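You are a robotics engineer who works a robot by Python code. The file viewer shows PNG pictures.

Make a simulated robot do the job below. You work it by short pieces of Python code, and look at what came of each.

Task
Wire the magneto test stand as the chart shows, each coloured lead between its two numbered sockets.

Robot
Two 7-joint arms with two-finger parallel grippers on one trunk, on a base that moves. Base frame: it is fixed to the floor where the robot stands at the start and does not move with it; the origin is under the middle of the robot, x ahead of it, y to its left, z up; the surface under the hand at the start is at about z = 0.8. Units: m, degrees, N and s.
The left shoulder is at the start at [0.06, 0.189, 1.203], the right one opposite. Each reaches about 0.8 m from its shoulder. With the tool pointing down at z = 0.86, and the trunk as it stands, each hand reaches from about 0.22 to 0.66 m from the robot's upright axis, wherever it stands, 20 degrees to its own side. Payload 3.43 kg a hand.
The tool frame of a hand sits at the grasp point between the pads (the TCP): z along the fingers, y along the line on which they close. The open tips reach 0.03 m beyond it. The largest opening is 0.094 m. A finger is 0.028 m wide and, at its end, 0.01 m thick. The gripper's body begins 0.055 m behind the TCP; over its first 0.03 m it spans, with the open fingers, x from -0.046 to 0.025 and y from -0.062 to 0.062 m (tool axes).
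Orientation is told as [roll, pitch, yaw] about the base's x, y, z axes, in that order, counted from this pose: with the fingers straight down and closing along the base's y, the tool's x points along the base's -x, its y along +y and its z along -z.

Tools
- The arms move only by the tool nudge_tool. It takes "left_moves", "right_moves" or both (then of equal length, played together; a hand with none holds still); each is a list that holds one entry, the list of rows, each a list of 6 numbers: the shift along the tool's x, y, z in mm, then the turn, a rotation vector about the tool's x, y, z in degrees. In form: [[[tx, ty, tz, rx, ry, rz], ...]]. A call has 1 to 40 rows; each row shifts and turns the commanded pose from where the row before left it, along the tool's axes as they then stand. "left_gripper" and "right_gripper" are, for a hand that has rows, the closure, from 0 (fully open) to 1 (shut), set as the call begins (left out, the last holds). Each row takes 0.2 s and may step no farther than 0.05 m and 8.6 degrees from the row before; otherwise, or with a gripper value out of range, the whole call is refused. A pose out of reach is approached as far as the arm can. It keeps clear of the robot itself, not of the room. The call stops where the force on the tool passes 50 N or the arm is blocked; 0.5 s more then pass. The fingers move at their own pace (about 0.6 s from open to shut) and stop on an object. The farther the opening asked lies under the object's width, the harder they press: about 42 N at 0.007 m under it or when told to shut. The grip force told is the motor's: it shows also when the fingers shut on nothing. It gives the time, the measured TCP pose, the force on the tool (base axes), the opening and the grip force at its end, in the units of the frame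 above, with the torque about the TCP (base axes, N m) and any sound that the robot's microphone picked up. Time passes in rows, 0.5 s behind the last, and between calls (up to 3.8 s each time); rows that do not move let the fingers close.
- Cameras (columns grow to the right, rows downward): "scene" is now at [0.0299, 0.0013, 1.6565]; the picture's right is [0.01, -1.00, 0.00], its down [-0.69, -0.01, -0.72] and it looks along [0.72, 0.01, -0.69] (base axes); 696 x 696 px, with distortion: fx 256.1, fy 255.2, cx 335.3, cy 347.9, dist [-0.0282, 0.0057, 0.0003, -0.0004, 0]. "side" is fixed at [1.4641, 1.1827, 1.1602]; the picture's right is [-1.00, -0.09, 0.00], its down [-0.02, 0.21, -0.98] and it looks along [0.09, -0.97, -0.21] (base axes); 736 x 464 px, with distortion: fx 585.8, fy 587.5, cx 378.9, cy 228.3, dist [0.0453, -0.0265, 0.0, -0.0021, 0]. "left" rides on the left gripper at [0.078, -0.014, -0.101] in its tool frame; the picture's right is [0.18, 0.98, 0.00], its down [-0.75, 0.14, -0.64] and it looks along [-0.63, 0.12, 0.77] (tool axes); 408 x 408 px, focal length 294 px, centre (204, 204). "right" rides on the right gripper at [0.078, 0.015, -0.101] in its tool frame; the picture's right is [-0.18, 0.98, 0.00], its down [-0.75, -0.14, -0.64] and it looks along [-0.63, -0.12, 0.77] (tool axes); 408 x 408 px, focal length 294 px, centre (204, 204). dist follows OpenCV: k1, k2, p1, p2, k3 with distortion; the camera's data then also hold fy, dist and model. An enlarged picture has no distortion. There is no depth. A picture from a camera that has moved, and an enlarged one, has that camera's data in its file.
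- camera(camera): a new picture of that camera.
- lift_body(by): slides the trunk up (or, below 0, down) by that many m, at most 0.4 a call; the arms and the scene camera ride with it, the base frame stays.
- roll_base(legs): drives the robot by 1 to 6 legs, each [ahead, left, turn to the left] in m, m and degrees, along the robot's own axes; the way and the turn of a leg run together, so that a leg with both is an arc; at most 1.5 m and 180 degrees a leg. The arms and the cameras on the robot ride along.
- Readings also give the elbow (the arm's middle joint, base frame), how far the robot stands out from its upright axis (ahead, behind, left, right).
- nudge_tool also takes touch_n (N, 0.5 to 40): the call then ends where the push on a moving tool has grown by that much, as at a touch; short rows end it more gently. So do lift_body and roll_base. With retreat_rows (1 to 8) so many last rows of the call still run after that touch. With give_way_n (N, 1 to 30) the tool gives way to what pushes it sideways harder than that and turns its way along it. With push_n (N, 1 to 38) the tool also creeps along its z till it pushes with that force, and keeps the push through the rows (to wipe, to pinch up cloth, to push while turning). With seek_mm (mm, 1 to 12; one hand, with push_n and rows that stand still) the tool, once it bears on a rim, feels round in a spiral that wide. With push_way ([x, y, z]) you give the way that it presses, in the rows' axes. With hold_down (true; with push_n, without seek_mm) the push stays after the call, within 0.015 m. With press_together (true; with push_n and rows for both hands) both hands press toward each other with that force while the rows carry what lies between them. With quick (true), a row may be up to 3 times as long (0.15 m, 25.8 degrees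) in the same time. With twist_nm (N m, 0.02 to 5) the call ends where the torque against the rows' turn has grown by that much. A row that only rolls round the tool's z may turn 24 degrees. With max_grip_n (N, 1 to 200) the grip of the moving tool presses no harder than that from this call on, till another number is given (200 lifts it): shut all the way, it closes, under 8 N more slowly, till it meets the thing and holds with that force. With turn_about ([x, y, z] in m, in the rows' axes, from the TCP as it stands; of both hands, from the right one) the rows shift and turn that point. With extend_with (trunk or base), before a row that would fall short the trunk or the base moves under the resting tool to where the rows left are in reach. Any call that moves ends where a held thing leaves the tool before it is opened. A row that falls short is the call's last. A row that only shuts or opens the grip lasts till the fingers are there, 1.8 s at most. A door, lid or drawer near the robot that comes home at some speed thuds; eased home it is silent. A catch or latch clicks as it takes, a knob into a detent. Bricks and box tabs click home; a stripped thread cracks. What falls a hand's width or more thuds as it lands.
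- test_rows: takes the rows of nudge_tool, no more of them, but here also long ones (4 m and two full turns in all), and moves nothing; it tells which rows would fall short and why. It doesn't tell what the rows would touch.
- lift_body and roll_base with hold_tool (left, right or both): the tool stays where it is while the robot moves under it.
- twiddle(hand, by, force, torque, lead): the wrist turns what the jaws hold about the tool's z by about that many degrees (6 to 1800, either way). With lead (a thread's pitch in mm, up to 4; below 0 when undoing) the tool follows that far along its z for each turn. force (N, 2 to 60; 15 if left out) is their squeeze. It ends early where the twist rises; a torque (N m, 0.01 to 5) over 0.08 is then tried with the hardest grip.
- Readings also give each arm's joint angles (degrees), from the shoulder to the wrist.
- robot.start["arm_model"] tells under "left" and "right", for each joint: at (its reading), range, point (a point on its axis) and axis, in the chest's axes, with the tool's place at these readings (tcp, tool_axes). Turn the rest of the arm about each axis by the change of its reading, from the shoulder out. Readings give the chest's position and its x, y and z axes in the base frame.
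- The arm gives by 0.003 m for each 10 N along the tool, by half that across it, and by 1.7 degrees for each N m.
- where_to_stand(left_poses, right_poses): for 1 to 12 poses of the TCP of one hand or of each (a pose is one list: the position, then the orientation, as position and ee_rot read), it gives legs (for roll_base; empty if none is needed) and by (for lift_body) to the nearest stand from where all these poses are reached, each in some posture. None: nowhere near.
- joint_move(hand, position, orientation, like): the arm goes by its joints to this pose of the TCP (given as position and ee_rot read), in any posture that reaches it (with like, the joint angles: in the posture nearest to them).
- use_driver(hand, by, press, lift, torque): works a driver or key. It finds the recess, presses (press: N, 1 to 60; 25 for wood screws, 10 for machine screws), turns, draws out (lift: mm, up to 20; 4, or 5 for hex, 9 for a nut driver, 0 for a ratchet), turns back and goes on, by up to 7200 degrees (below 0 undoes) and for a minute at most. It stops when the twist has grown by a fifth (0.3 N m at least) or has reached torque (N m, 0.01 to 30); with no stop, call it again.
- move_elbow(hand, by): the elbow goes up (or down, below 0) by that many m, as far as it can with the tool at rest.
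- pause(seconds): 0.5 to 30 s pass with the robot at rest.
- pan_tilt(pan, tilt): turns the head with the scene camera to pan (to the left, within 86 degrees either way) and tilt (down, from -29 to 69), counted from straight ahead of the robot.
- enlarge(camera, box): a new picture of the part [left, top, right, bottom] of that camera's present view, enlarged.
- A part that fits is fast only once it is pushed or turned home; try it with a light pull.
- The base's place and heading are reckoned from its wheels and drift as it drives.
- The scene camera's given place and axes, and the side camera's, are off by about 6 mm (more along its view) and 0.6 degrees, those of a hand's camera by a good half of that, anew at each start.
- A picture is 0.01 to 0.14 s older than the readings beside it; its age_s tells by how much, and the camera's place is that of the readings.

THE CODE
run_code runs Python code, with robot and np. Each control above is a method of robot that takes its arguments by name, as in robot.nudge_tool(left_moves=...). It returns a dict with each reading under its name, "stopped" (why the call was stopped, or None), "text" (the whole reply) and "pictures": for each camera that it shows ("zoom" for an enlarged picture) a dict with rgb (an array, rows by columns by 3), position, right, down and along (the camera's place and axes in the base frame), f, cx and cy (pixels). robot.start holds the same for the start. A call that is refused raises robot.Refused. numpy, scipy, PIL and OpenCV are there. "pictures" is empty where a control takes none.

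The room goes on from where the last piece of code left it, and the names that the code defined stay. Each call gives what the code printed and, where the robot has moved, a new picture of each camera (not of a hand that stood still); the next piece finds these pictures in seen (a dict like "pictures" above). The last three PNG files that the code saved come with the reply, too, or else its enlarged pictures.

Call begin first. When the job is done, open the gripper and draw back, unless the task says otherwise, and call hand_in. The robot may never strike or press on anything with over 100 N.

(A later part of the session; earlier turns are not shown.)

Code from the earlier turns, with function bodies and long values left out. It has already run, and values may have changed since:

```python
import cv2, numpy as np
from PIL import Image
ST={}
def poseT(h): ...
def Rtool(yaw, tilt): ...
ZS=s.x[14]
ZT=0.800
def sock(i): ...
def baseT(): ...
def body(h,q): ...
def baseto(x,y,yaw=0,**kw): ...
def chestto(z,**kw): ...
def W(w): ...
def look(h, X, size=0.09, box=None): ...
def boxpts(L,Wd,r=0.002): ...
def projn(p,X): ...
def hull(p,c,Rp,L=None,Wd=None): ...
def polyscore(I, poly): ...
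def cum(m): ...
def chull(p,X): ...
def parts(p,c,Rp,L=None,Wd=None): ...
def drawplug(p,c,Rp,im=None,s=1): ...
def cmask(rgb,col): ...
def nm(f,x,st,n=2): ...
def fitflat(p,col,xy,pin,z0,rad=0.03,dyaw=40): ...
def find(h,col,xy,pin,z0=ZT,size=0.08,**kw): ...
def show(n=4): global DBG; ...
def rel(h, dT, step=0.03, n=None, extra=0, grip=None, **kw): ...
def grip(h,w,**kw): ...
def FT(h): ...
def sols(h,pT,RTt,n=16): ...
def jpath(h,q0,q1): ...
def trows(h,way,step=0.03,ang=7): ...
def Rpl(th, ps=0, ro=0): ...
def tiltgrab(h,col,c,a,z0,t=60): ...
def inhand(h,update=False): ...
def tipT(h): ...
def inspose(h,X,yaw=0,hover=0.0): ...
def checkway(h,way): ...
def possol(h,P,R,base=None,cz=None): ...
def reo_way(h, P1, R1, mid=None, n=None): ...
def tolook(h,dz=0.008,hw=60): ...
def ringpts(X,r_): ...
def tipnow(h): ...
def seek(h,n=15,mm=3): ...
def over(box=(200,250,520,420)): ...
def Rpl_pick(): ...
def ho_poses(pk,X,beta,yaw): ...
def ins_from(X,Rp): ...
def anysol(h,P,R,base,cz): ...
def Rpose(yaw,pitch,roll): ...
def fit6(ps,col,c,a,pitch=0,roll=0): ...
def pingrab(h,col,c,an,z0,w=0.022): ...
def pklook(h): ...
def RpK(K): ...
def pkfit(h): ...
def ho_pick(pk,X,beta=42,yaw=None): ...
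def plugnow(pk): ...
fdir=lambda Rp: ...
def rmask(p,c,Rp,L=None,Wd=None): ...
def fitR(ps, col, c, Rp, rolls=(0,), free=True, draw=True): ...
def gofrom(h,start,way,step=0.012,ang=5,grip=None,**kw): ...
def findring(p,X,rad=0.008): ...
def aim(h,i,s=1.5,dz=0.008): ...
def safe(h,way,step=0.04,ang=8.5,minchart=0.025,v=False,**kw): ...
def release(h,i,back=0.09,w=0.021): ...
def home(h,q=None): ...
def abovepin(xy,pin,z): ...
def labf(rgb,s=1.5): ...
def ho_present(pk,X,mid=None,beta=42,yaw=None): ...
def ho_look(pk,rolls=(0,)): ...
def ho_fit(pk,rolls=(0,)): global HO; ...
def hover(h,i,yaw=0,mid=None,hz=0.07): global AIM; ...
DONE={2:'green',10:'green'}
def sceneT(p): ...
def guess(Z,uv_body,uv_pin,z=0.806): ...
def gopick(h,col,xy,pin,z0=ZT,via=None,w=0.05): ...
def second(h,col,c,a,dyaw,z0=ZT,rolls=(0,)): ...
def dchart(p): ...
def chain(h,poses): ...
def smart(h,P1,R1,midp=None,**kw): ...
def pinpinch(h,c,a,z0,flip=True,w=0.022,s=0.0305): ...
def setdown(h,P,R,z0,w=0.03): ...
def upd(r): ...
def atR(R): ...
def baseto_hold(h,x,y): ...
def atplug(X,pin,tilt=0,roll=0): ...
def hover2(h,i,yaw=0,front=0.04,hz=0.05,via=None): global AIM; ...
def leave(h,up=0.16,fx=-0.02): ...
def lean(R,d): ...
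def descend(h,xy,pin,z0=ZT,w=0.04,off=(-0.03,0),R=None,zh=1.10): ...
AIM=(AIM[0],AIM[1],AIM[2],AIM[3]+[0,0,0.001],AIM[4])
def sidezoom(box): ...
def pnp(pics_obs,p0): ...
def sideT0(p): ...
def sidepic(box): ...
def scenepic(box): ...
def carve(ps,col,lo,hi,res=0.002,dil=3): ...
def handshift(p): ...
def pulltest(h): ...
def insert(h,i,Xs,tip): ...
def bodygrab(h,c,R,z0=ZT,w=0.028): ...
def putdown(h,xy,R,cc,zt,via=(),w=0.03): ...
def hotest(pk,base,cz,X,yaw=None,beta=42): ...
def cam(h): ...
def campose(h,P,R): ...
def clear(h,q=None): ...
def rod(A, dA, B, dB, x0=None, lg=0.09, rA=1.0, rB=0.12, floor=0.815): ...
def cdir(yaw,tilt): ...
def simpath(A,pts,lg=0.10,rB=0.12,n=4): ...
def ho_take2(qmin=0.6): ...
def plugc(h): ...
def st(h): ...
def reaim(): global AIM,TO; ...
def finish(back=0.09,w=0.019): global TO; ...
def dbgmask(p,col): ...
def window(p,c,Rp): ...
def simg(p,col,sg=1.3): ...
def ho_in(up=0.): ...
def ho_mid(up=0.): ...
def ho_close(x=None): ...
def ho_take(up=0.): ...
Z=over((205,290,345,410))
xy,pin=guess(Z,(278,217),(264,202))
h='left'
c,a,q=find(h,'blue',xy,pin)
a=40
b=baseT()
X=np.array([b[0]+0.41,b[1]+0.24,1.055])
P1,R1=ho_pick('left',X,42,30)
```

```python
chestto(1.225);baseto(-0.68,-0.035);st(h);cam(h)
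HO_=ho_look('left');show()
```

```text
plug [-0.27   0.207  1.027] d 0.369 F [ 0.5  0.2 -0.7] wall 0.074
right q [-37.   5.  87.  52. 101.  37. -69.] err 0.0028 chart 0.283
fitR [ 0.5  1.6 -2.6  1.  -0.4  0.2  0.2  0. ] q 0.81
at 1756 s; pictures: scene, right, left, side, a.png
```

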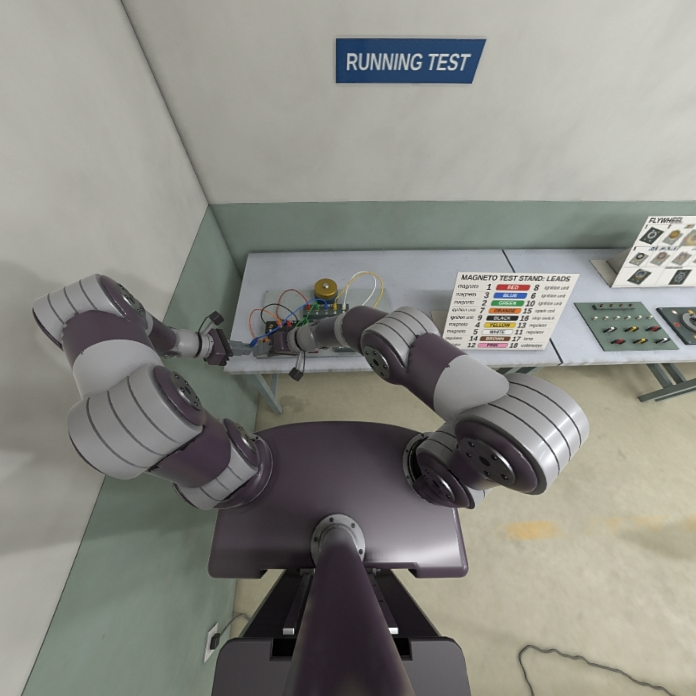

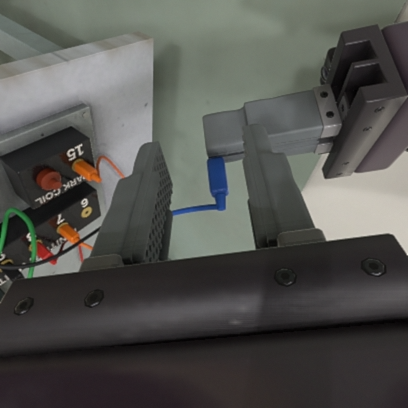

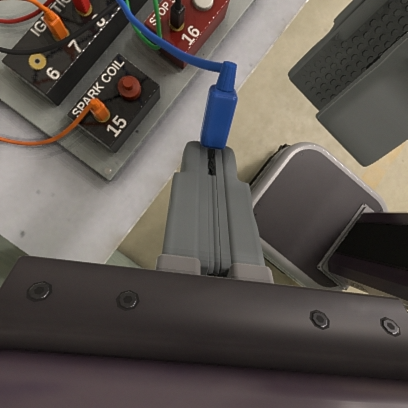

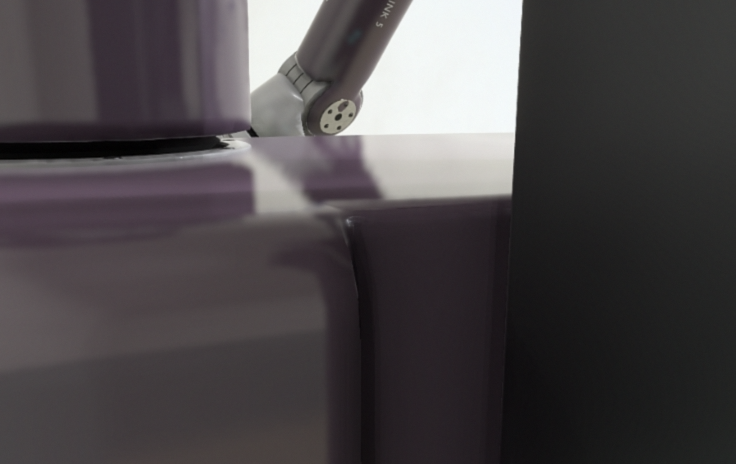

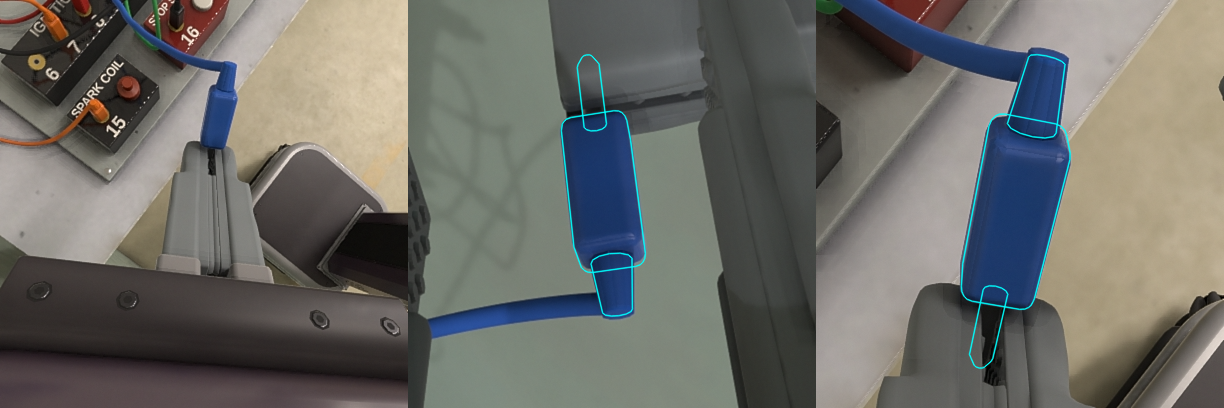

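```python
try:
    x,q=ho_in(2.0);assert q>0.5
    ho_close();home('left');h='right'
    P1,R1=inspose(h,[-0.20,0.18,ZS],15,0.17);smart(h,P1,R1,v=True);cam(h)
    baseto(-0.56,-0.015);print(tipnow(h),ST['chest position'][2]);cam(h)
    safe(h,chain(h,[inspose(h,[-0.025,0.225,ZS],12,0.135)]),v=True);cam(h)
finally: show()
```

```text
between fingers (along, across, turn) [ 2.1 -2.1  0.2] q 0.71
width 0.0109 [-0.875   0.4944 -0.2   ]
home left [ 22.  12.   5. 103.  -0.  48.   0.] [-0.238   0.3035  1.2327]
right q [-51.  33.  36.  60. -35.  30.  63.] err 0.0021 chart 0.245
[-0.0768  0.1991  1.0163] 1.2356
right q [-50.  52.  25.  45. -30.  37.  58.] err 0.0027 chart 0.196
at 1776 s; pictures: scene, right, left, side, a.png
```

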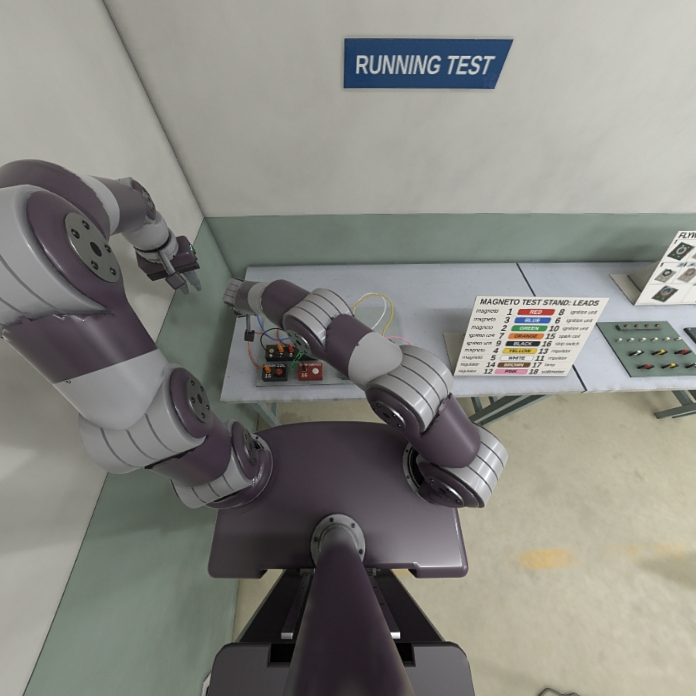

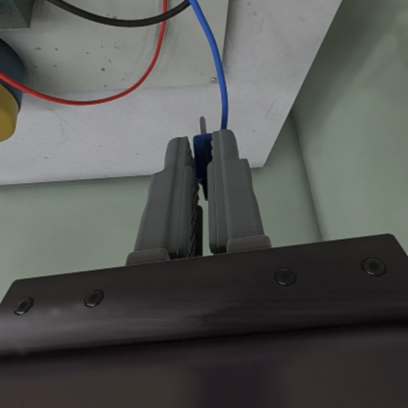

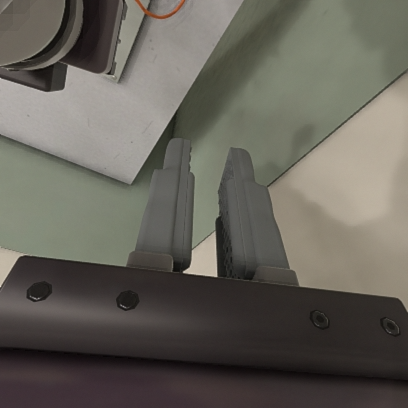

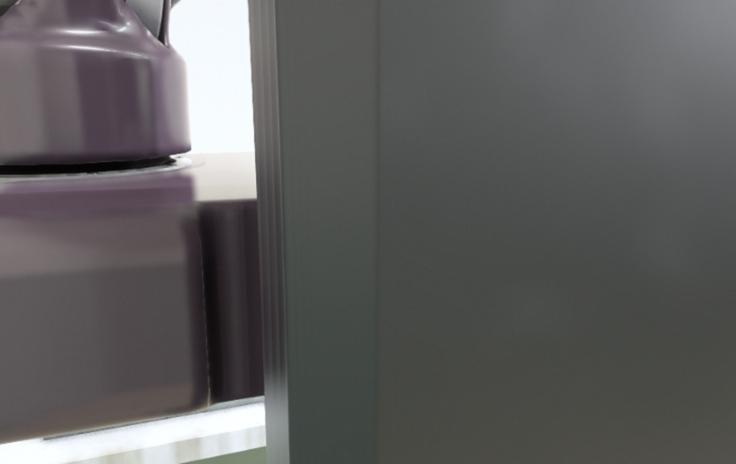

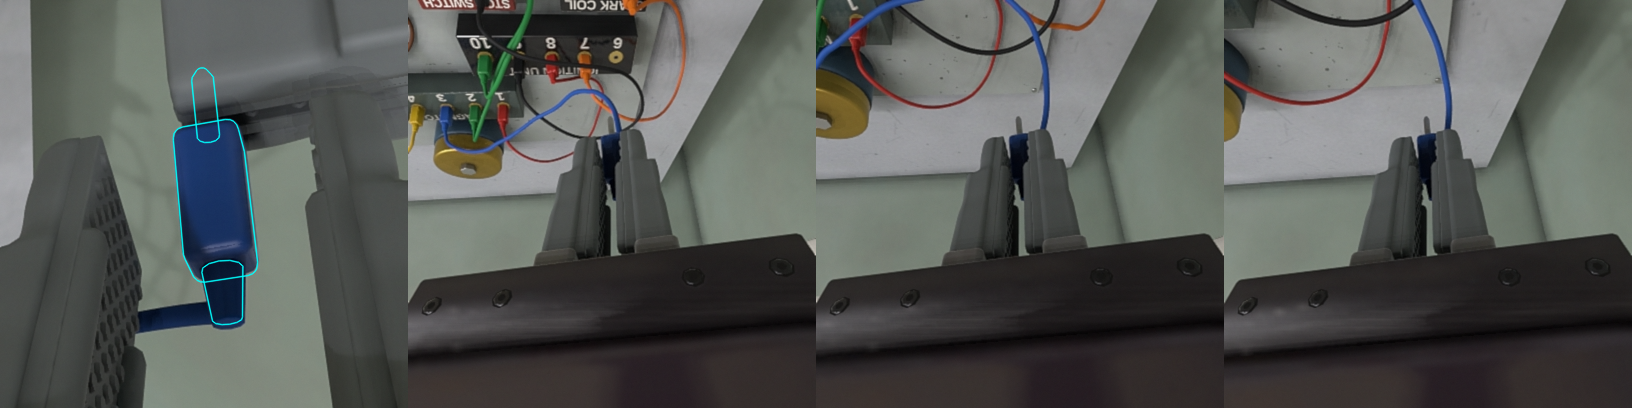

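```python
Image.fromarray(over((225,290,325,390))['rgb']).save('b.png')
baseto(-0.48,-0.035);print(tipnow(h));cam(h)
safe(h,chain(h,[inspose(h,[0.065,0.225,ZS],14,0.085)]),v=True);cam(h)
Image.fromarray(over((215,300,325,410))['rgb']).save('c.png');show()
```

```text
[0.0532 0.2058 0.9818]
right q [-49.  65.  20.  36. -28.  37.  54.] err 0.0024 chart 0.199
at 1779 s; pictures: scene, right, left, side, b.png, c.png, a.png
```

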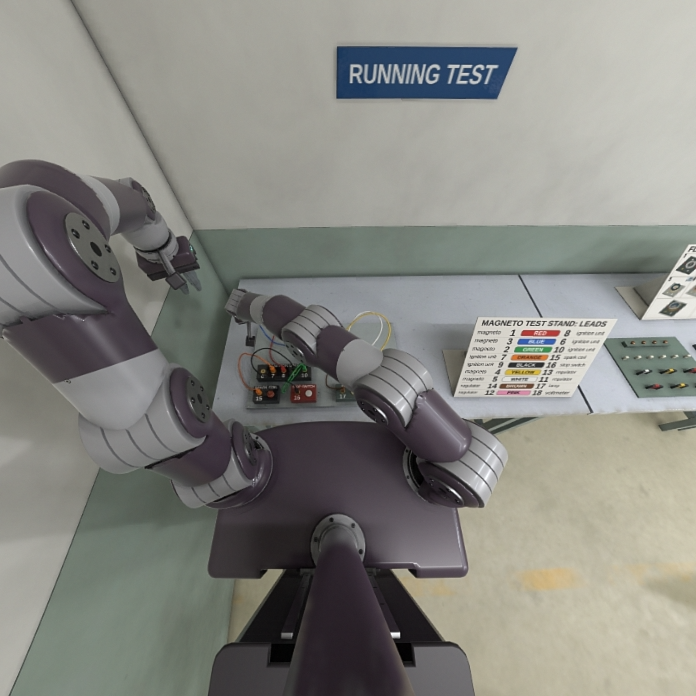

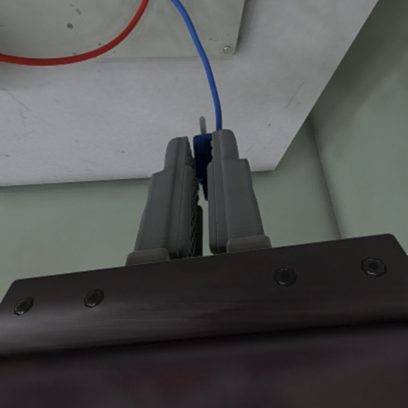

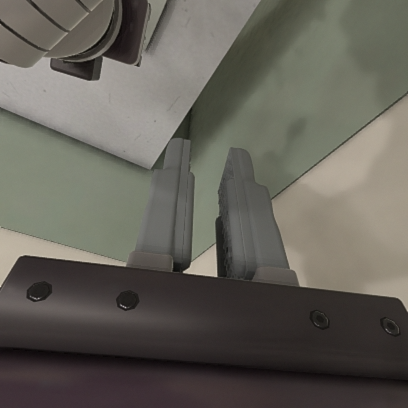

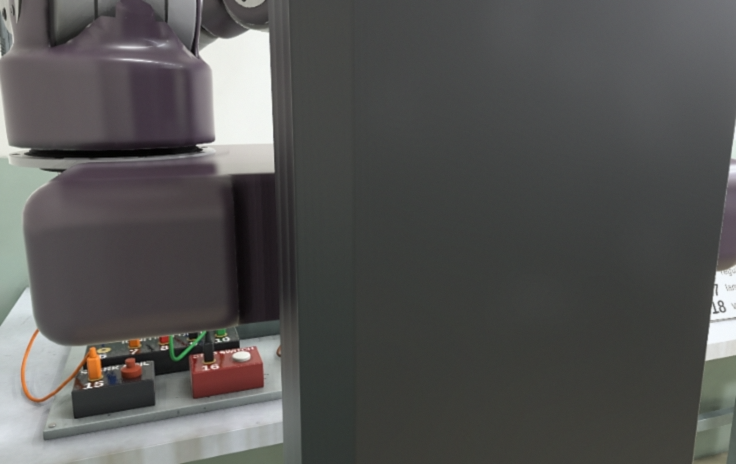

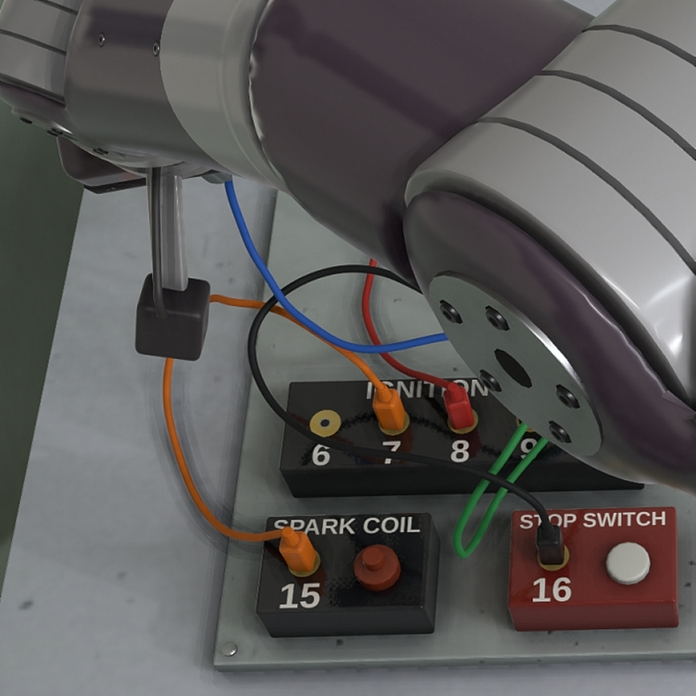

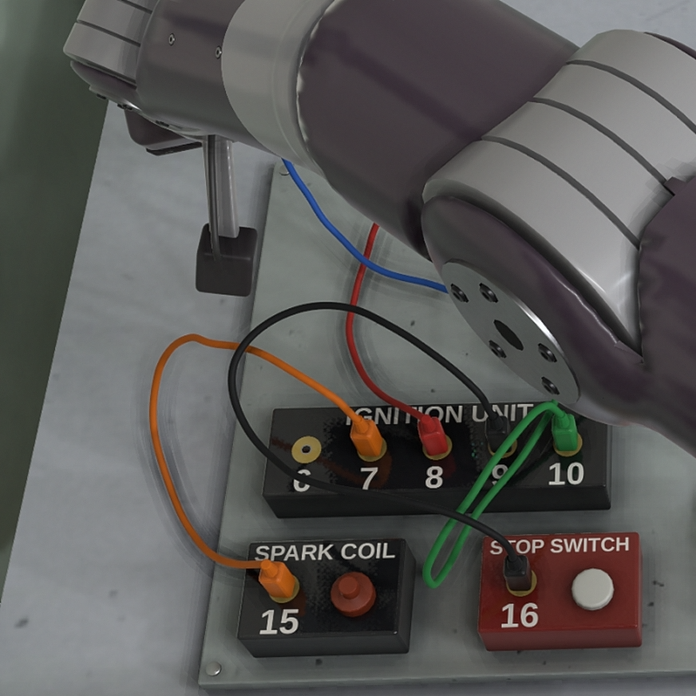

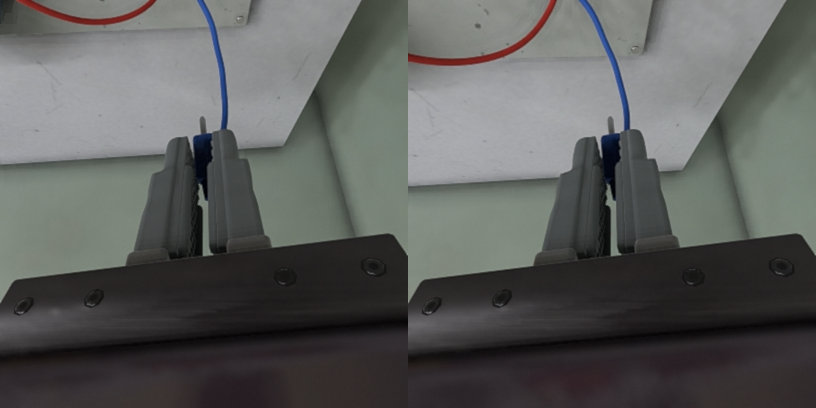

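```python
safe(h,chain(h,[inspose(h,[0.02,0.232,ZS],10,0.058),inspose(h,[-0.03,0.225,ZS],6,0.045)]),v=True);cam(h);print(FT(h))
hover2(h,6,4,front=-0.022,hz=0.03);cam(h);show()
Image.fromarray(over((215,300,325,410))['rgb']).save('c.png')
```

```text
right q [-59.  55.  36.  41. -43.  36.  86.] err 0.0023 chart 0.187
[-1.1386  0.3919 -0.1   ]
right q [-64.  52.  44.  42. -48.  35.  98.] err 0.0018 chart 0.192
F [ 0.0512 -0.1318 -0.3   ]
ring-model [-5.  -2.4  0. ] q 0.94 tip-ring [ 5.8  3.7 16.5]
at 1783 s; pictures: scene, right, side, a.png, c.png
```

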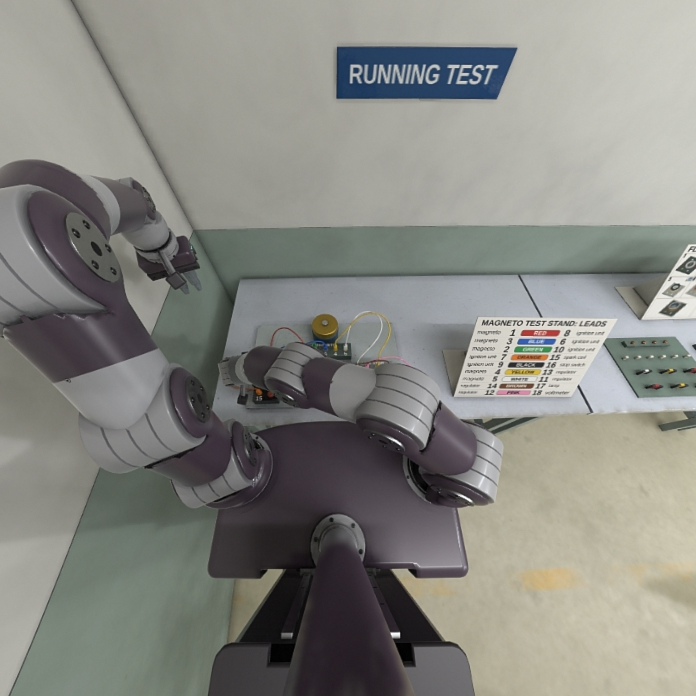

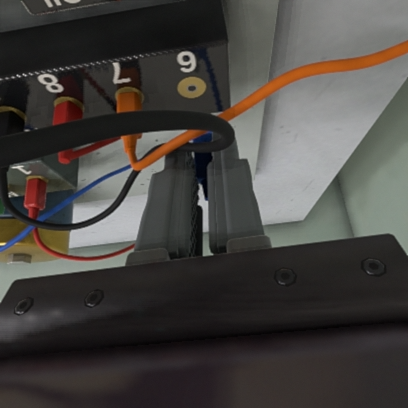

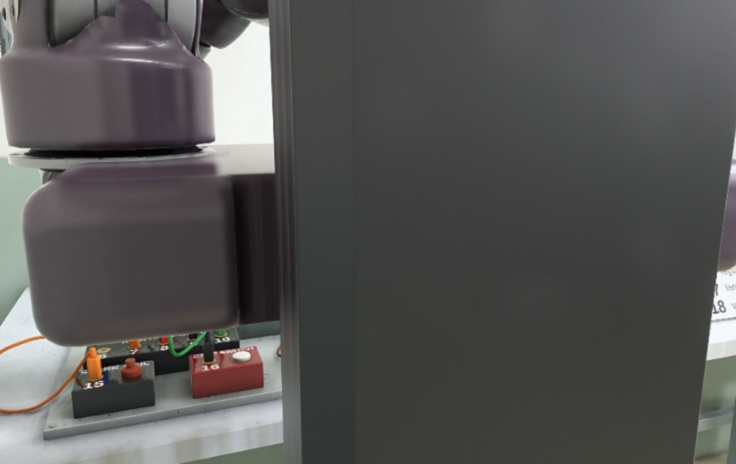

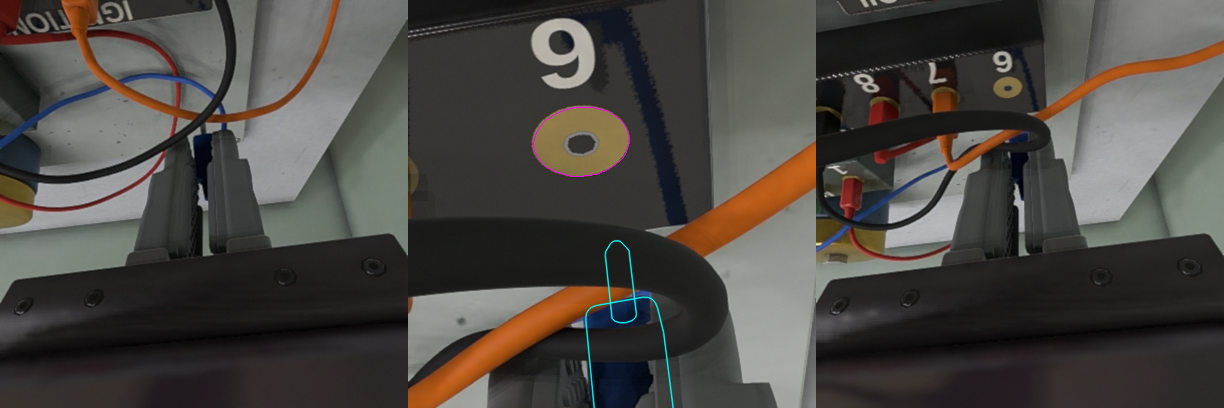

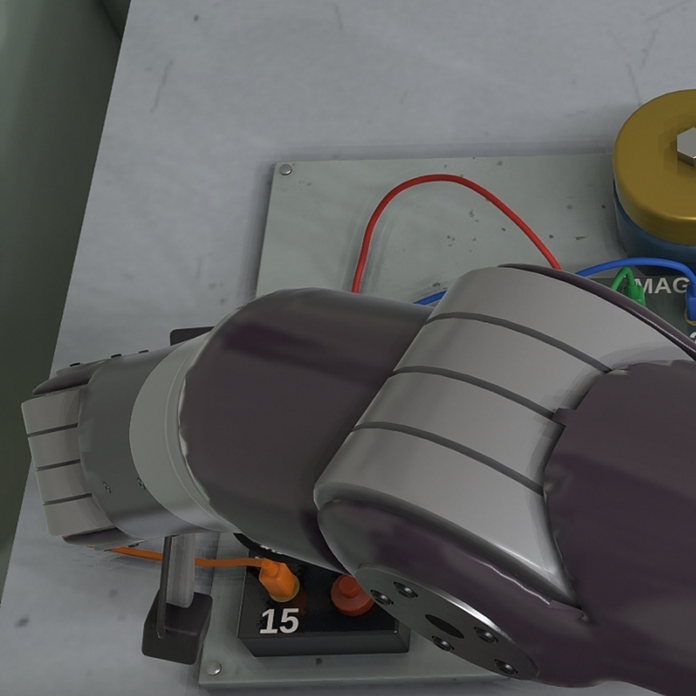

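```python
try:
    reaim()
    h,i,Xs,tip,q=AIM
    heard,dep=insert(h,i,Xs,tip);cam(h)
finally: show()
```

```text
ring-model [-0.  -0.2  0. ] q 0.94 tip-ring [ 5.7  3.9 16.5]
ring-model [-0.   0.8  0. ] q 0.6 tip-ring [-0.2  0.4  4.4]
seek: heard snap depth -13.7 went [-0.5  0.3 -8.8] tip-ring [  0.7  -0.6 -13.6]  it sank and bears again, or is held fro [-2.1235  0.3883  1.8   ]
at 1790 s; pictures: scene, right, side, a.png
```

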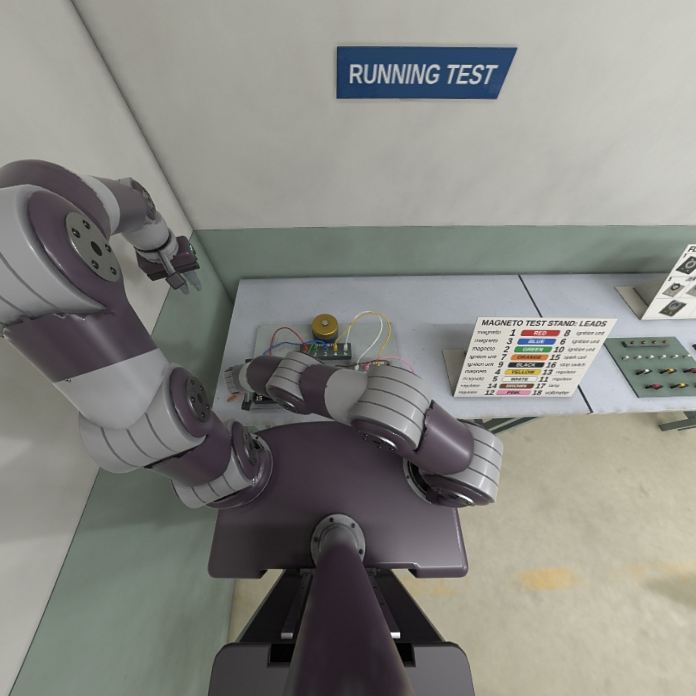

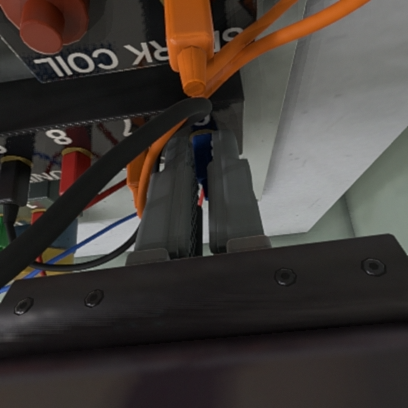

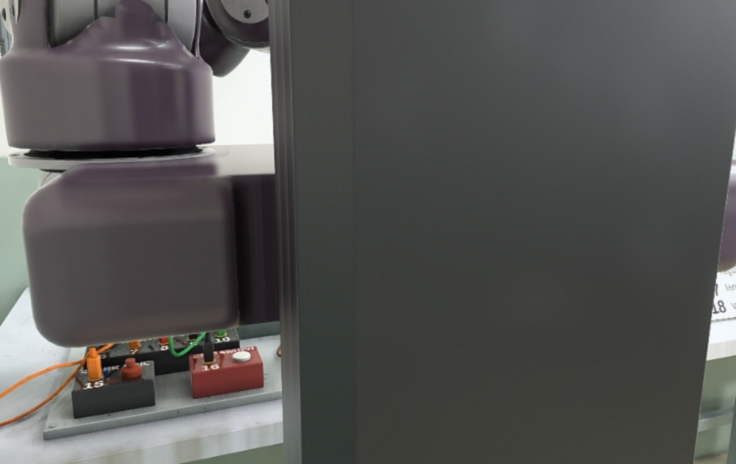

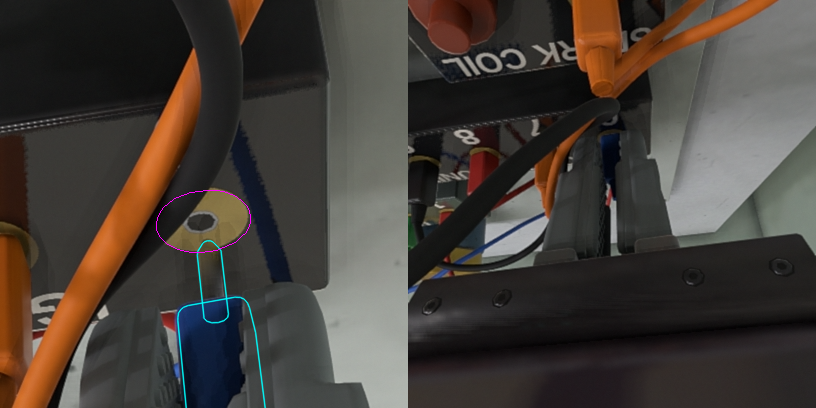

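```python
pulltest(h);grip(h,0.018);P,R=poseT(h)
r=rel(h,-R[:,2]*0.035,step=0.006,touch_n=2.5);print(r['stopped'],FT(h));cam(h)
assert not r['stopped']
r=rel(h,[-0.005,0,0.06],step=0.008,touch_n=2.5);print(r['stopped'],FT(h));cam(h)
assert not r['stopped']
r=rel(h,[-0.02,0,0.04],step=0.008,touch_n=2.5);print(r['stopped'],FT(h));cam(h)
DONE[6]='blue';show()
```

```text
press [-2.1 -3.9 14.6] dz -0.2 None None
None [ 1.157   0.1463 -0.1   ]
None [-0.0915  0.0403 -0.2   ]
None [-0.4686  0.4248  0.1   ]
at 1801 s; pictures: scene, right, side, a.png
```

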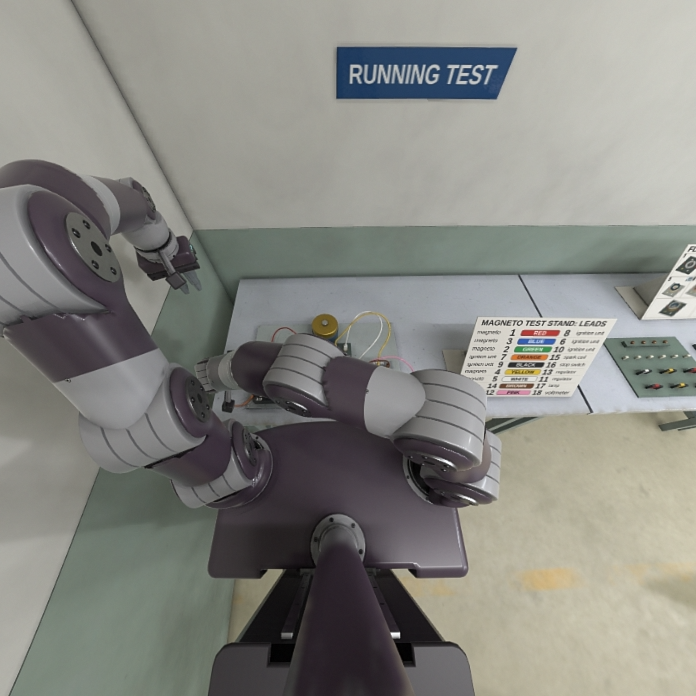

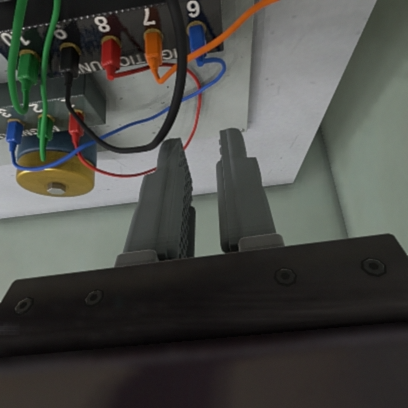

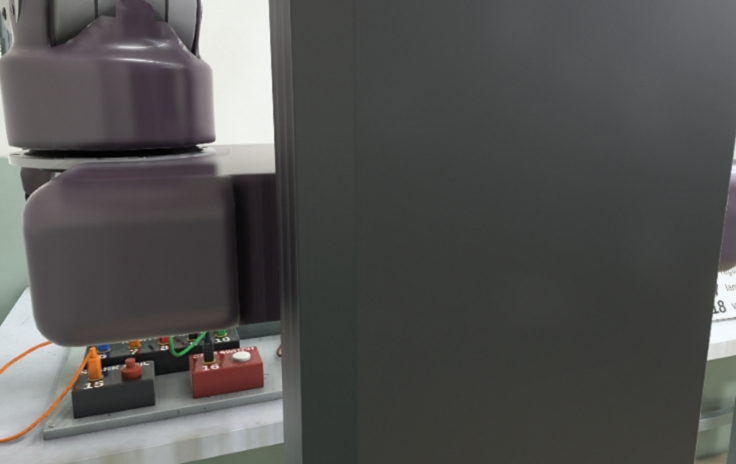

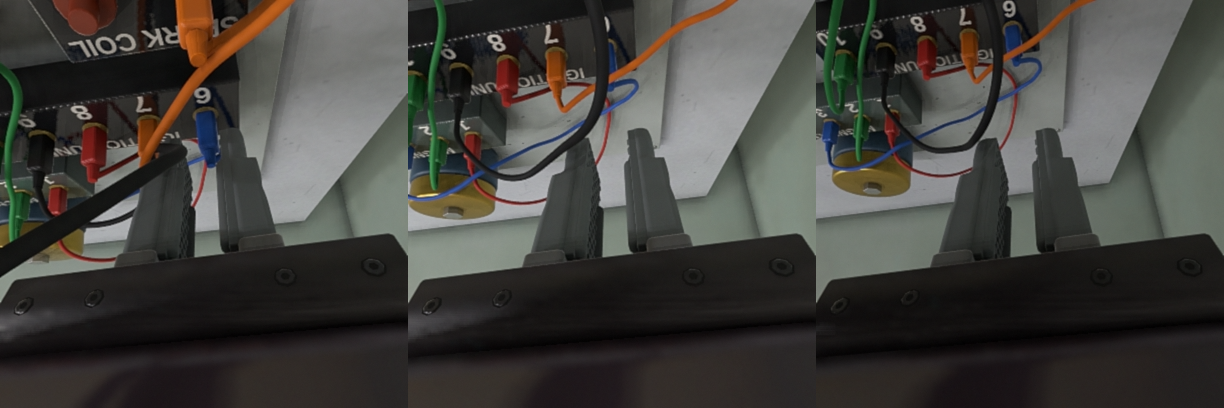

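```python
r=chestto(1.40,touch_n=3);assert not r['stopped']
P,R=poseT(h)
safe(h,chain(h,[(P+[0.03,-0.2,0.05],Rtool(0,-25)),(P+[0.08,-0.42,0.15],Rtool(-10,-20))]),v=True)
home(h)
baseto(-0.55,-0.27)
Image.fromarray(sidezoom((70,300,245,410))).save('a.png')
Image.fromarray(sidezoom((195,265,335,353))).save('b.png')
Image.fromarray(sidezoom((305,275,445,363))).save('c.png')
```

```text
right q [ -7.  -8.  31. 112. -13.  27.  26.] err 0.0017 chart 0.217
home right [15.  5. 20. 94.  0. 50. -0.] [-0.023  -0.333   1.3919]
at 1821 s; pictures: scene, right, left, side, a.png, b.png, c.png
```

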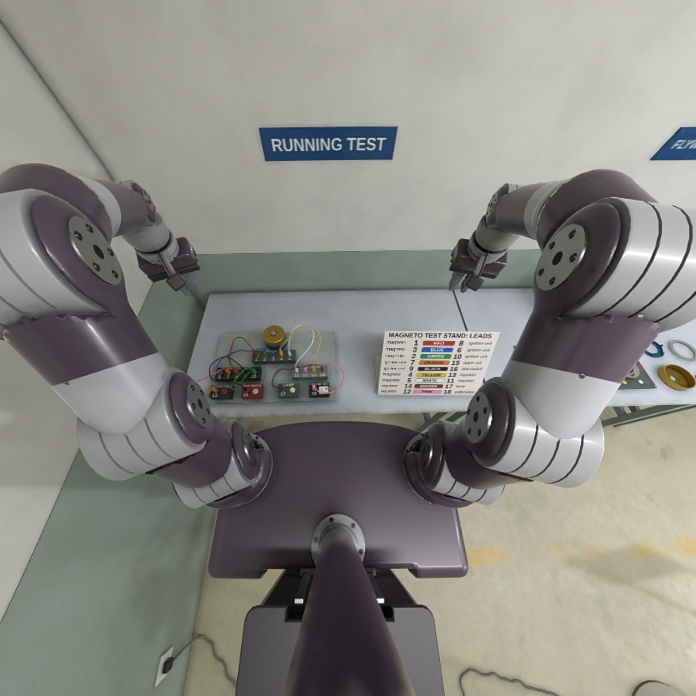

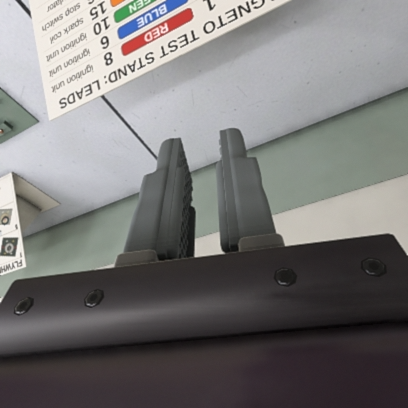

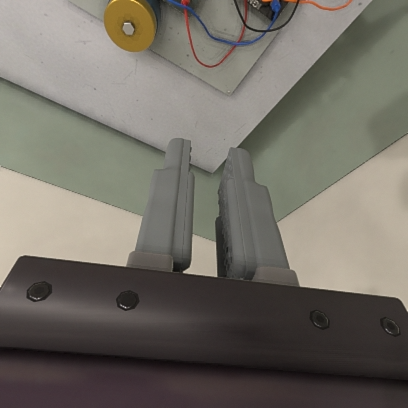

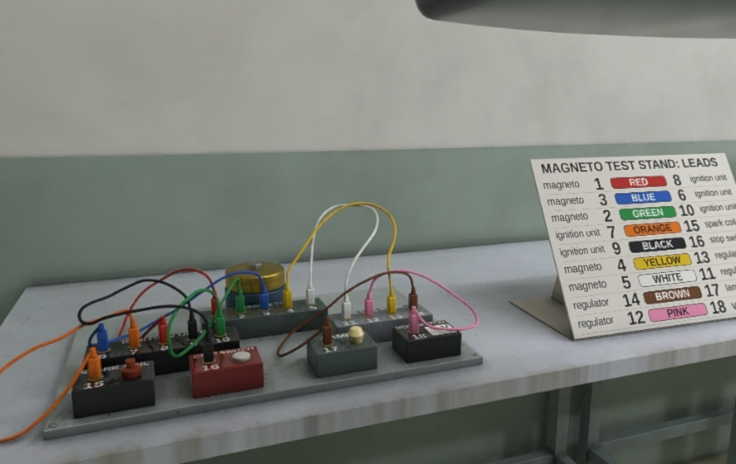

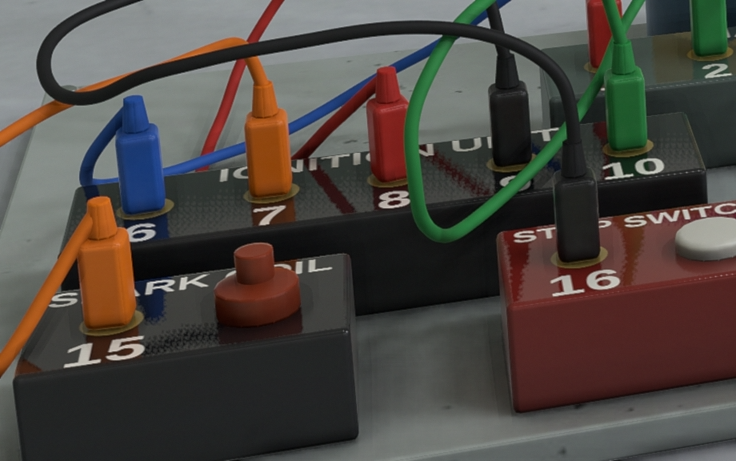

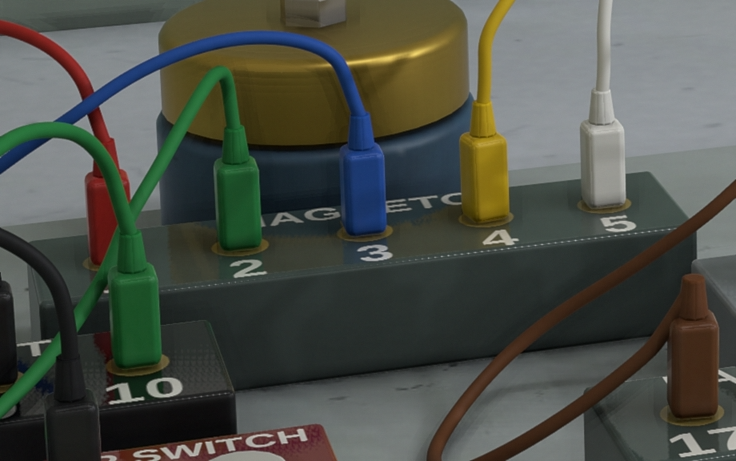

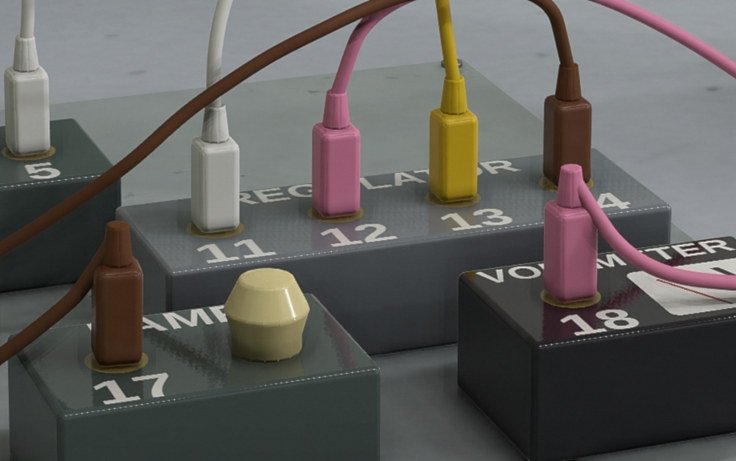

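```python
upd(robot.nudge_tool(left_moves=[[[0.]*6]*4],right_moves=[[[0.]*6]*4],left_gripper=0.0,right_gripper=0.0))
baseto(-0.62,-0.27)
r=upd(robot.pause(seconds=8));print(r.get('heard'),ST['left_width'],ST['right_width'])
Image.fromarray(over((195,300,360,410))['rgb']).save('a.png')
Image.fromarray(sidezoom((520,150,736,345))).save('b.png')
Image.fromarray(sidezoom((40,190,490,440))).save('c.png')
print(sorted(DONE.items()))
```

```text
None 0.0936 0.0937
[(1, 'red'), (2, 'green'), (3, 'blue'), (4, 'yellow'), (5, 'white'), (6, 'blue'), (7, 'orange'), (8, 'red'), (9, 'black'), (10, 'green'), (11, 'white'), (12, 'pink'), (13, 'yellow'), (14, 'brown'), (15, 'orange'), (16, 'black'), (17, 'brown'), (18, 'pink')]
at 1832 s; pictures: scene, right, left, side, a.png, b.png, c.png
```

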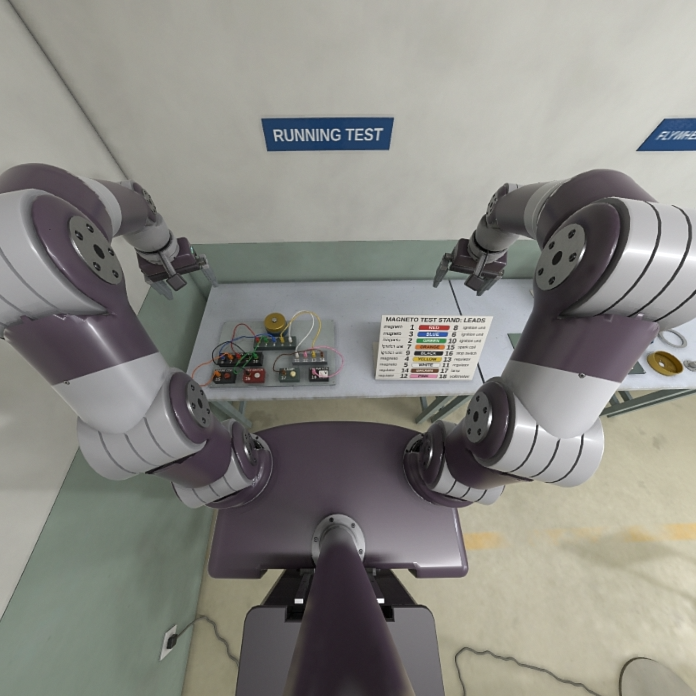

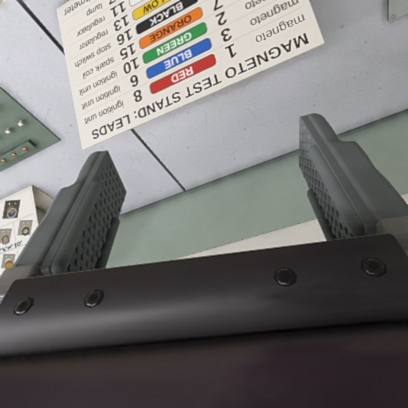

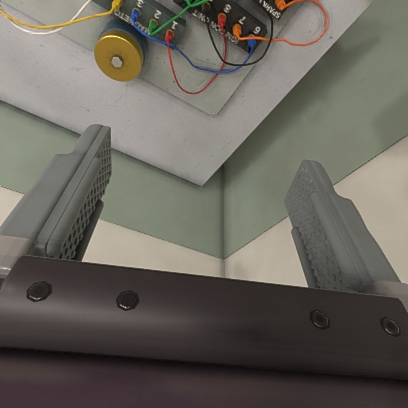

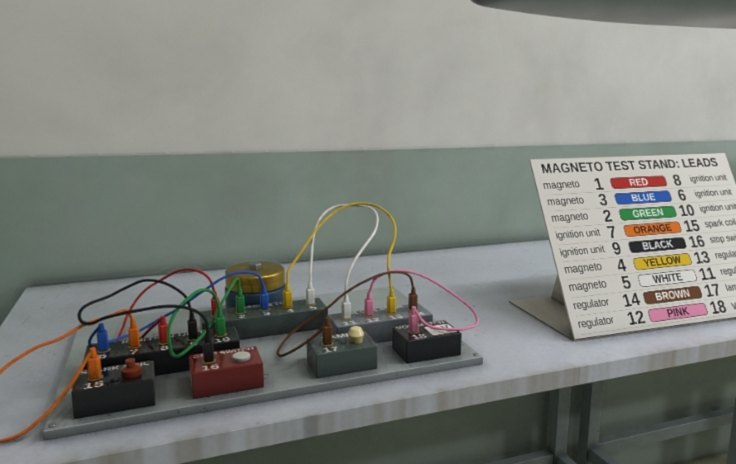

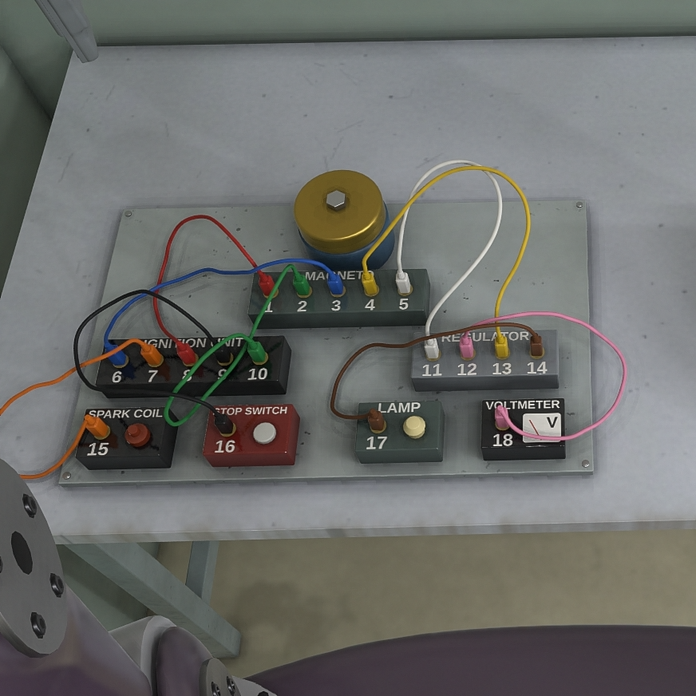

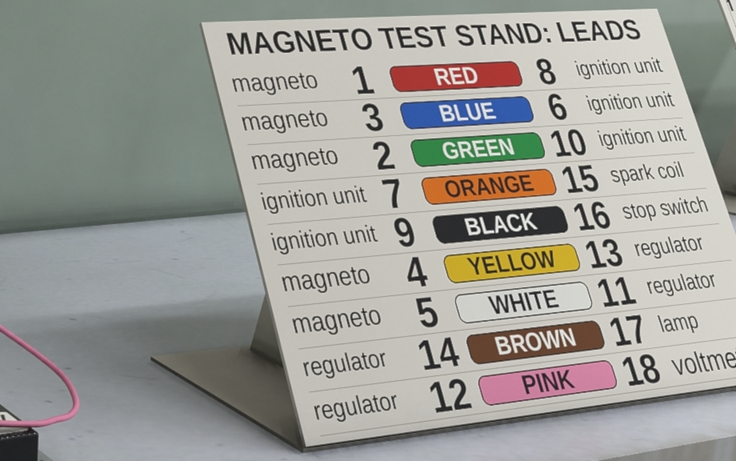

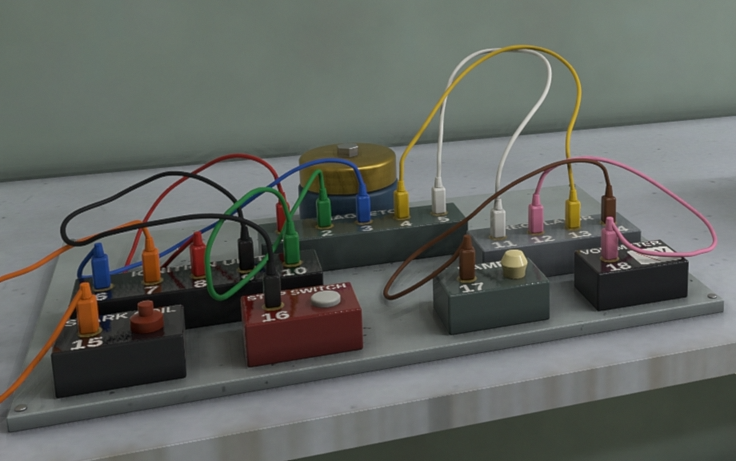

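Request:
hand_in()

```text
Handed in.
```

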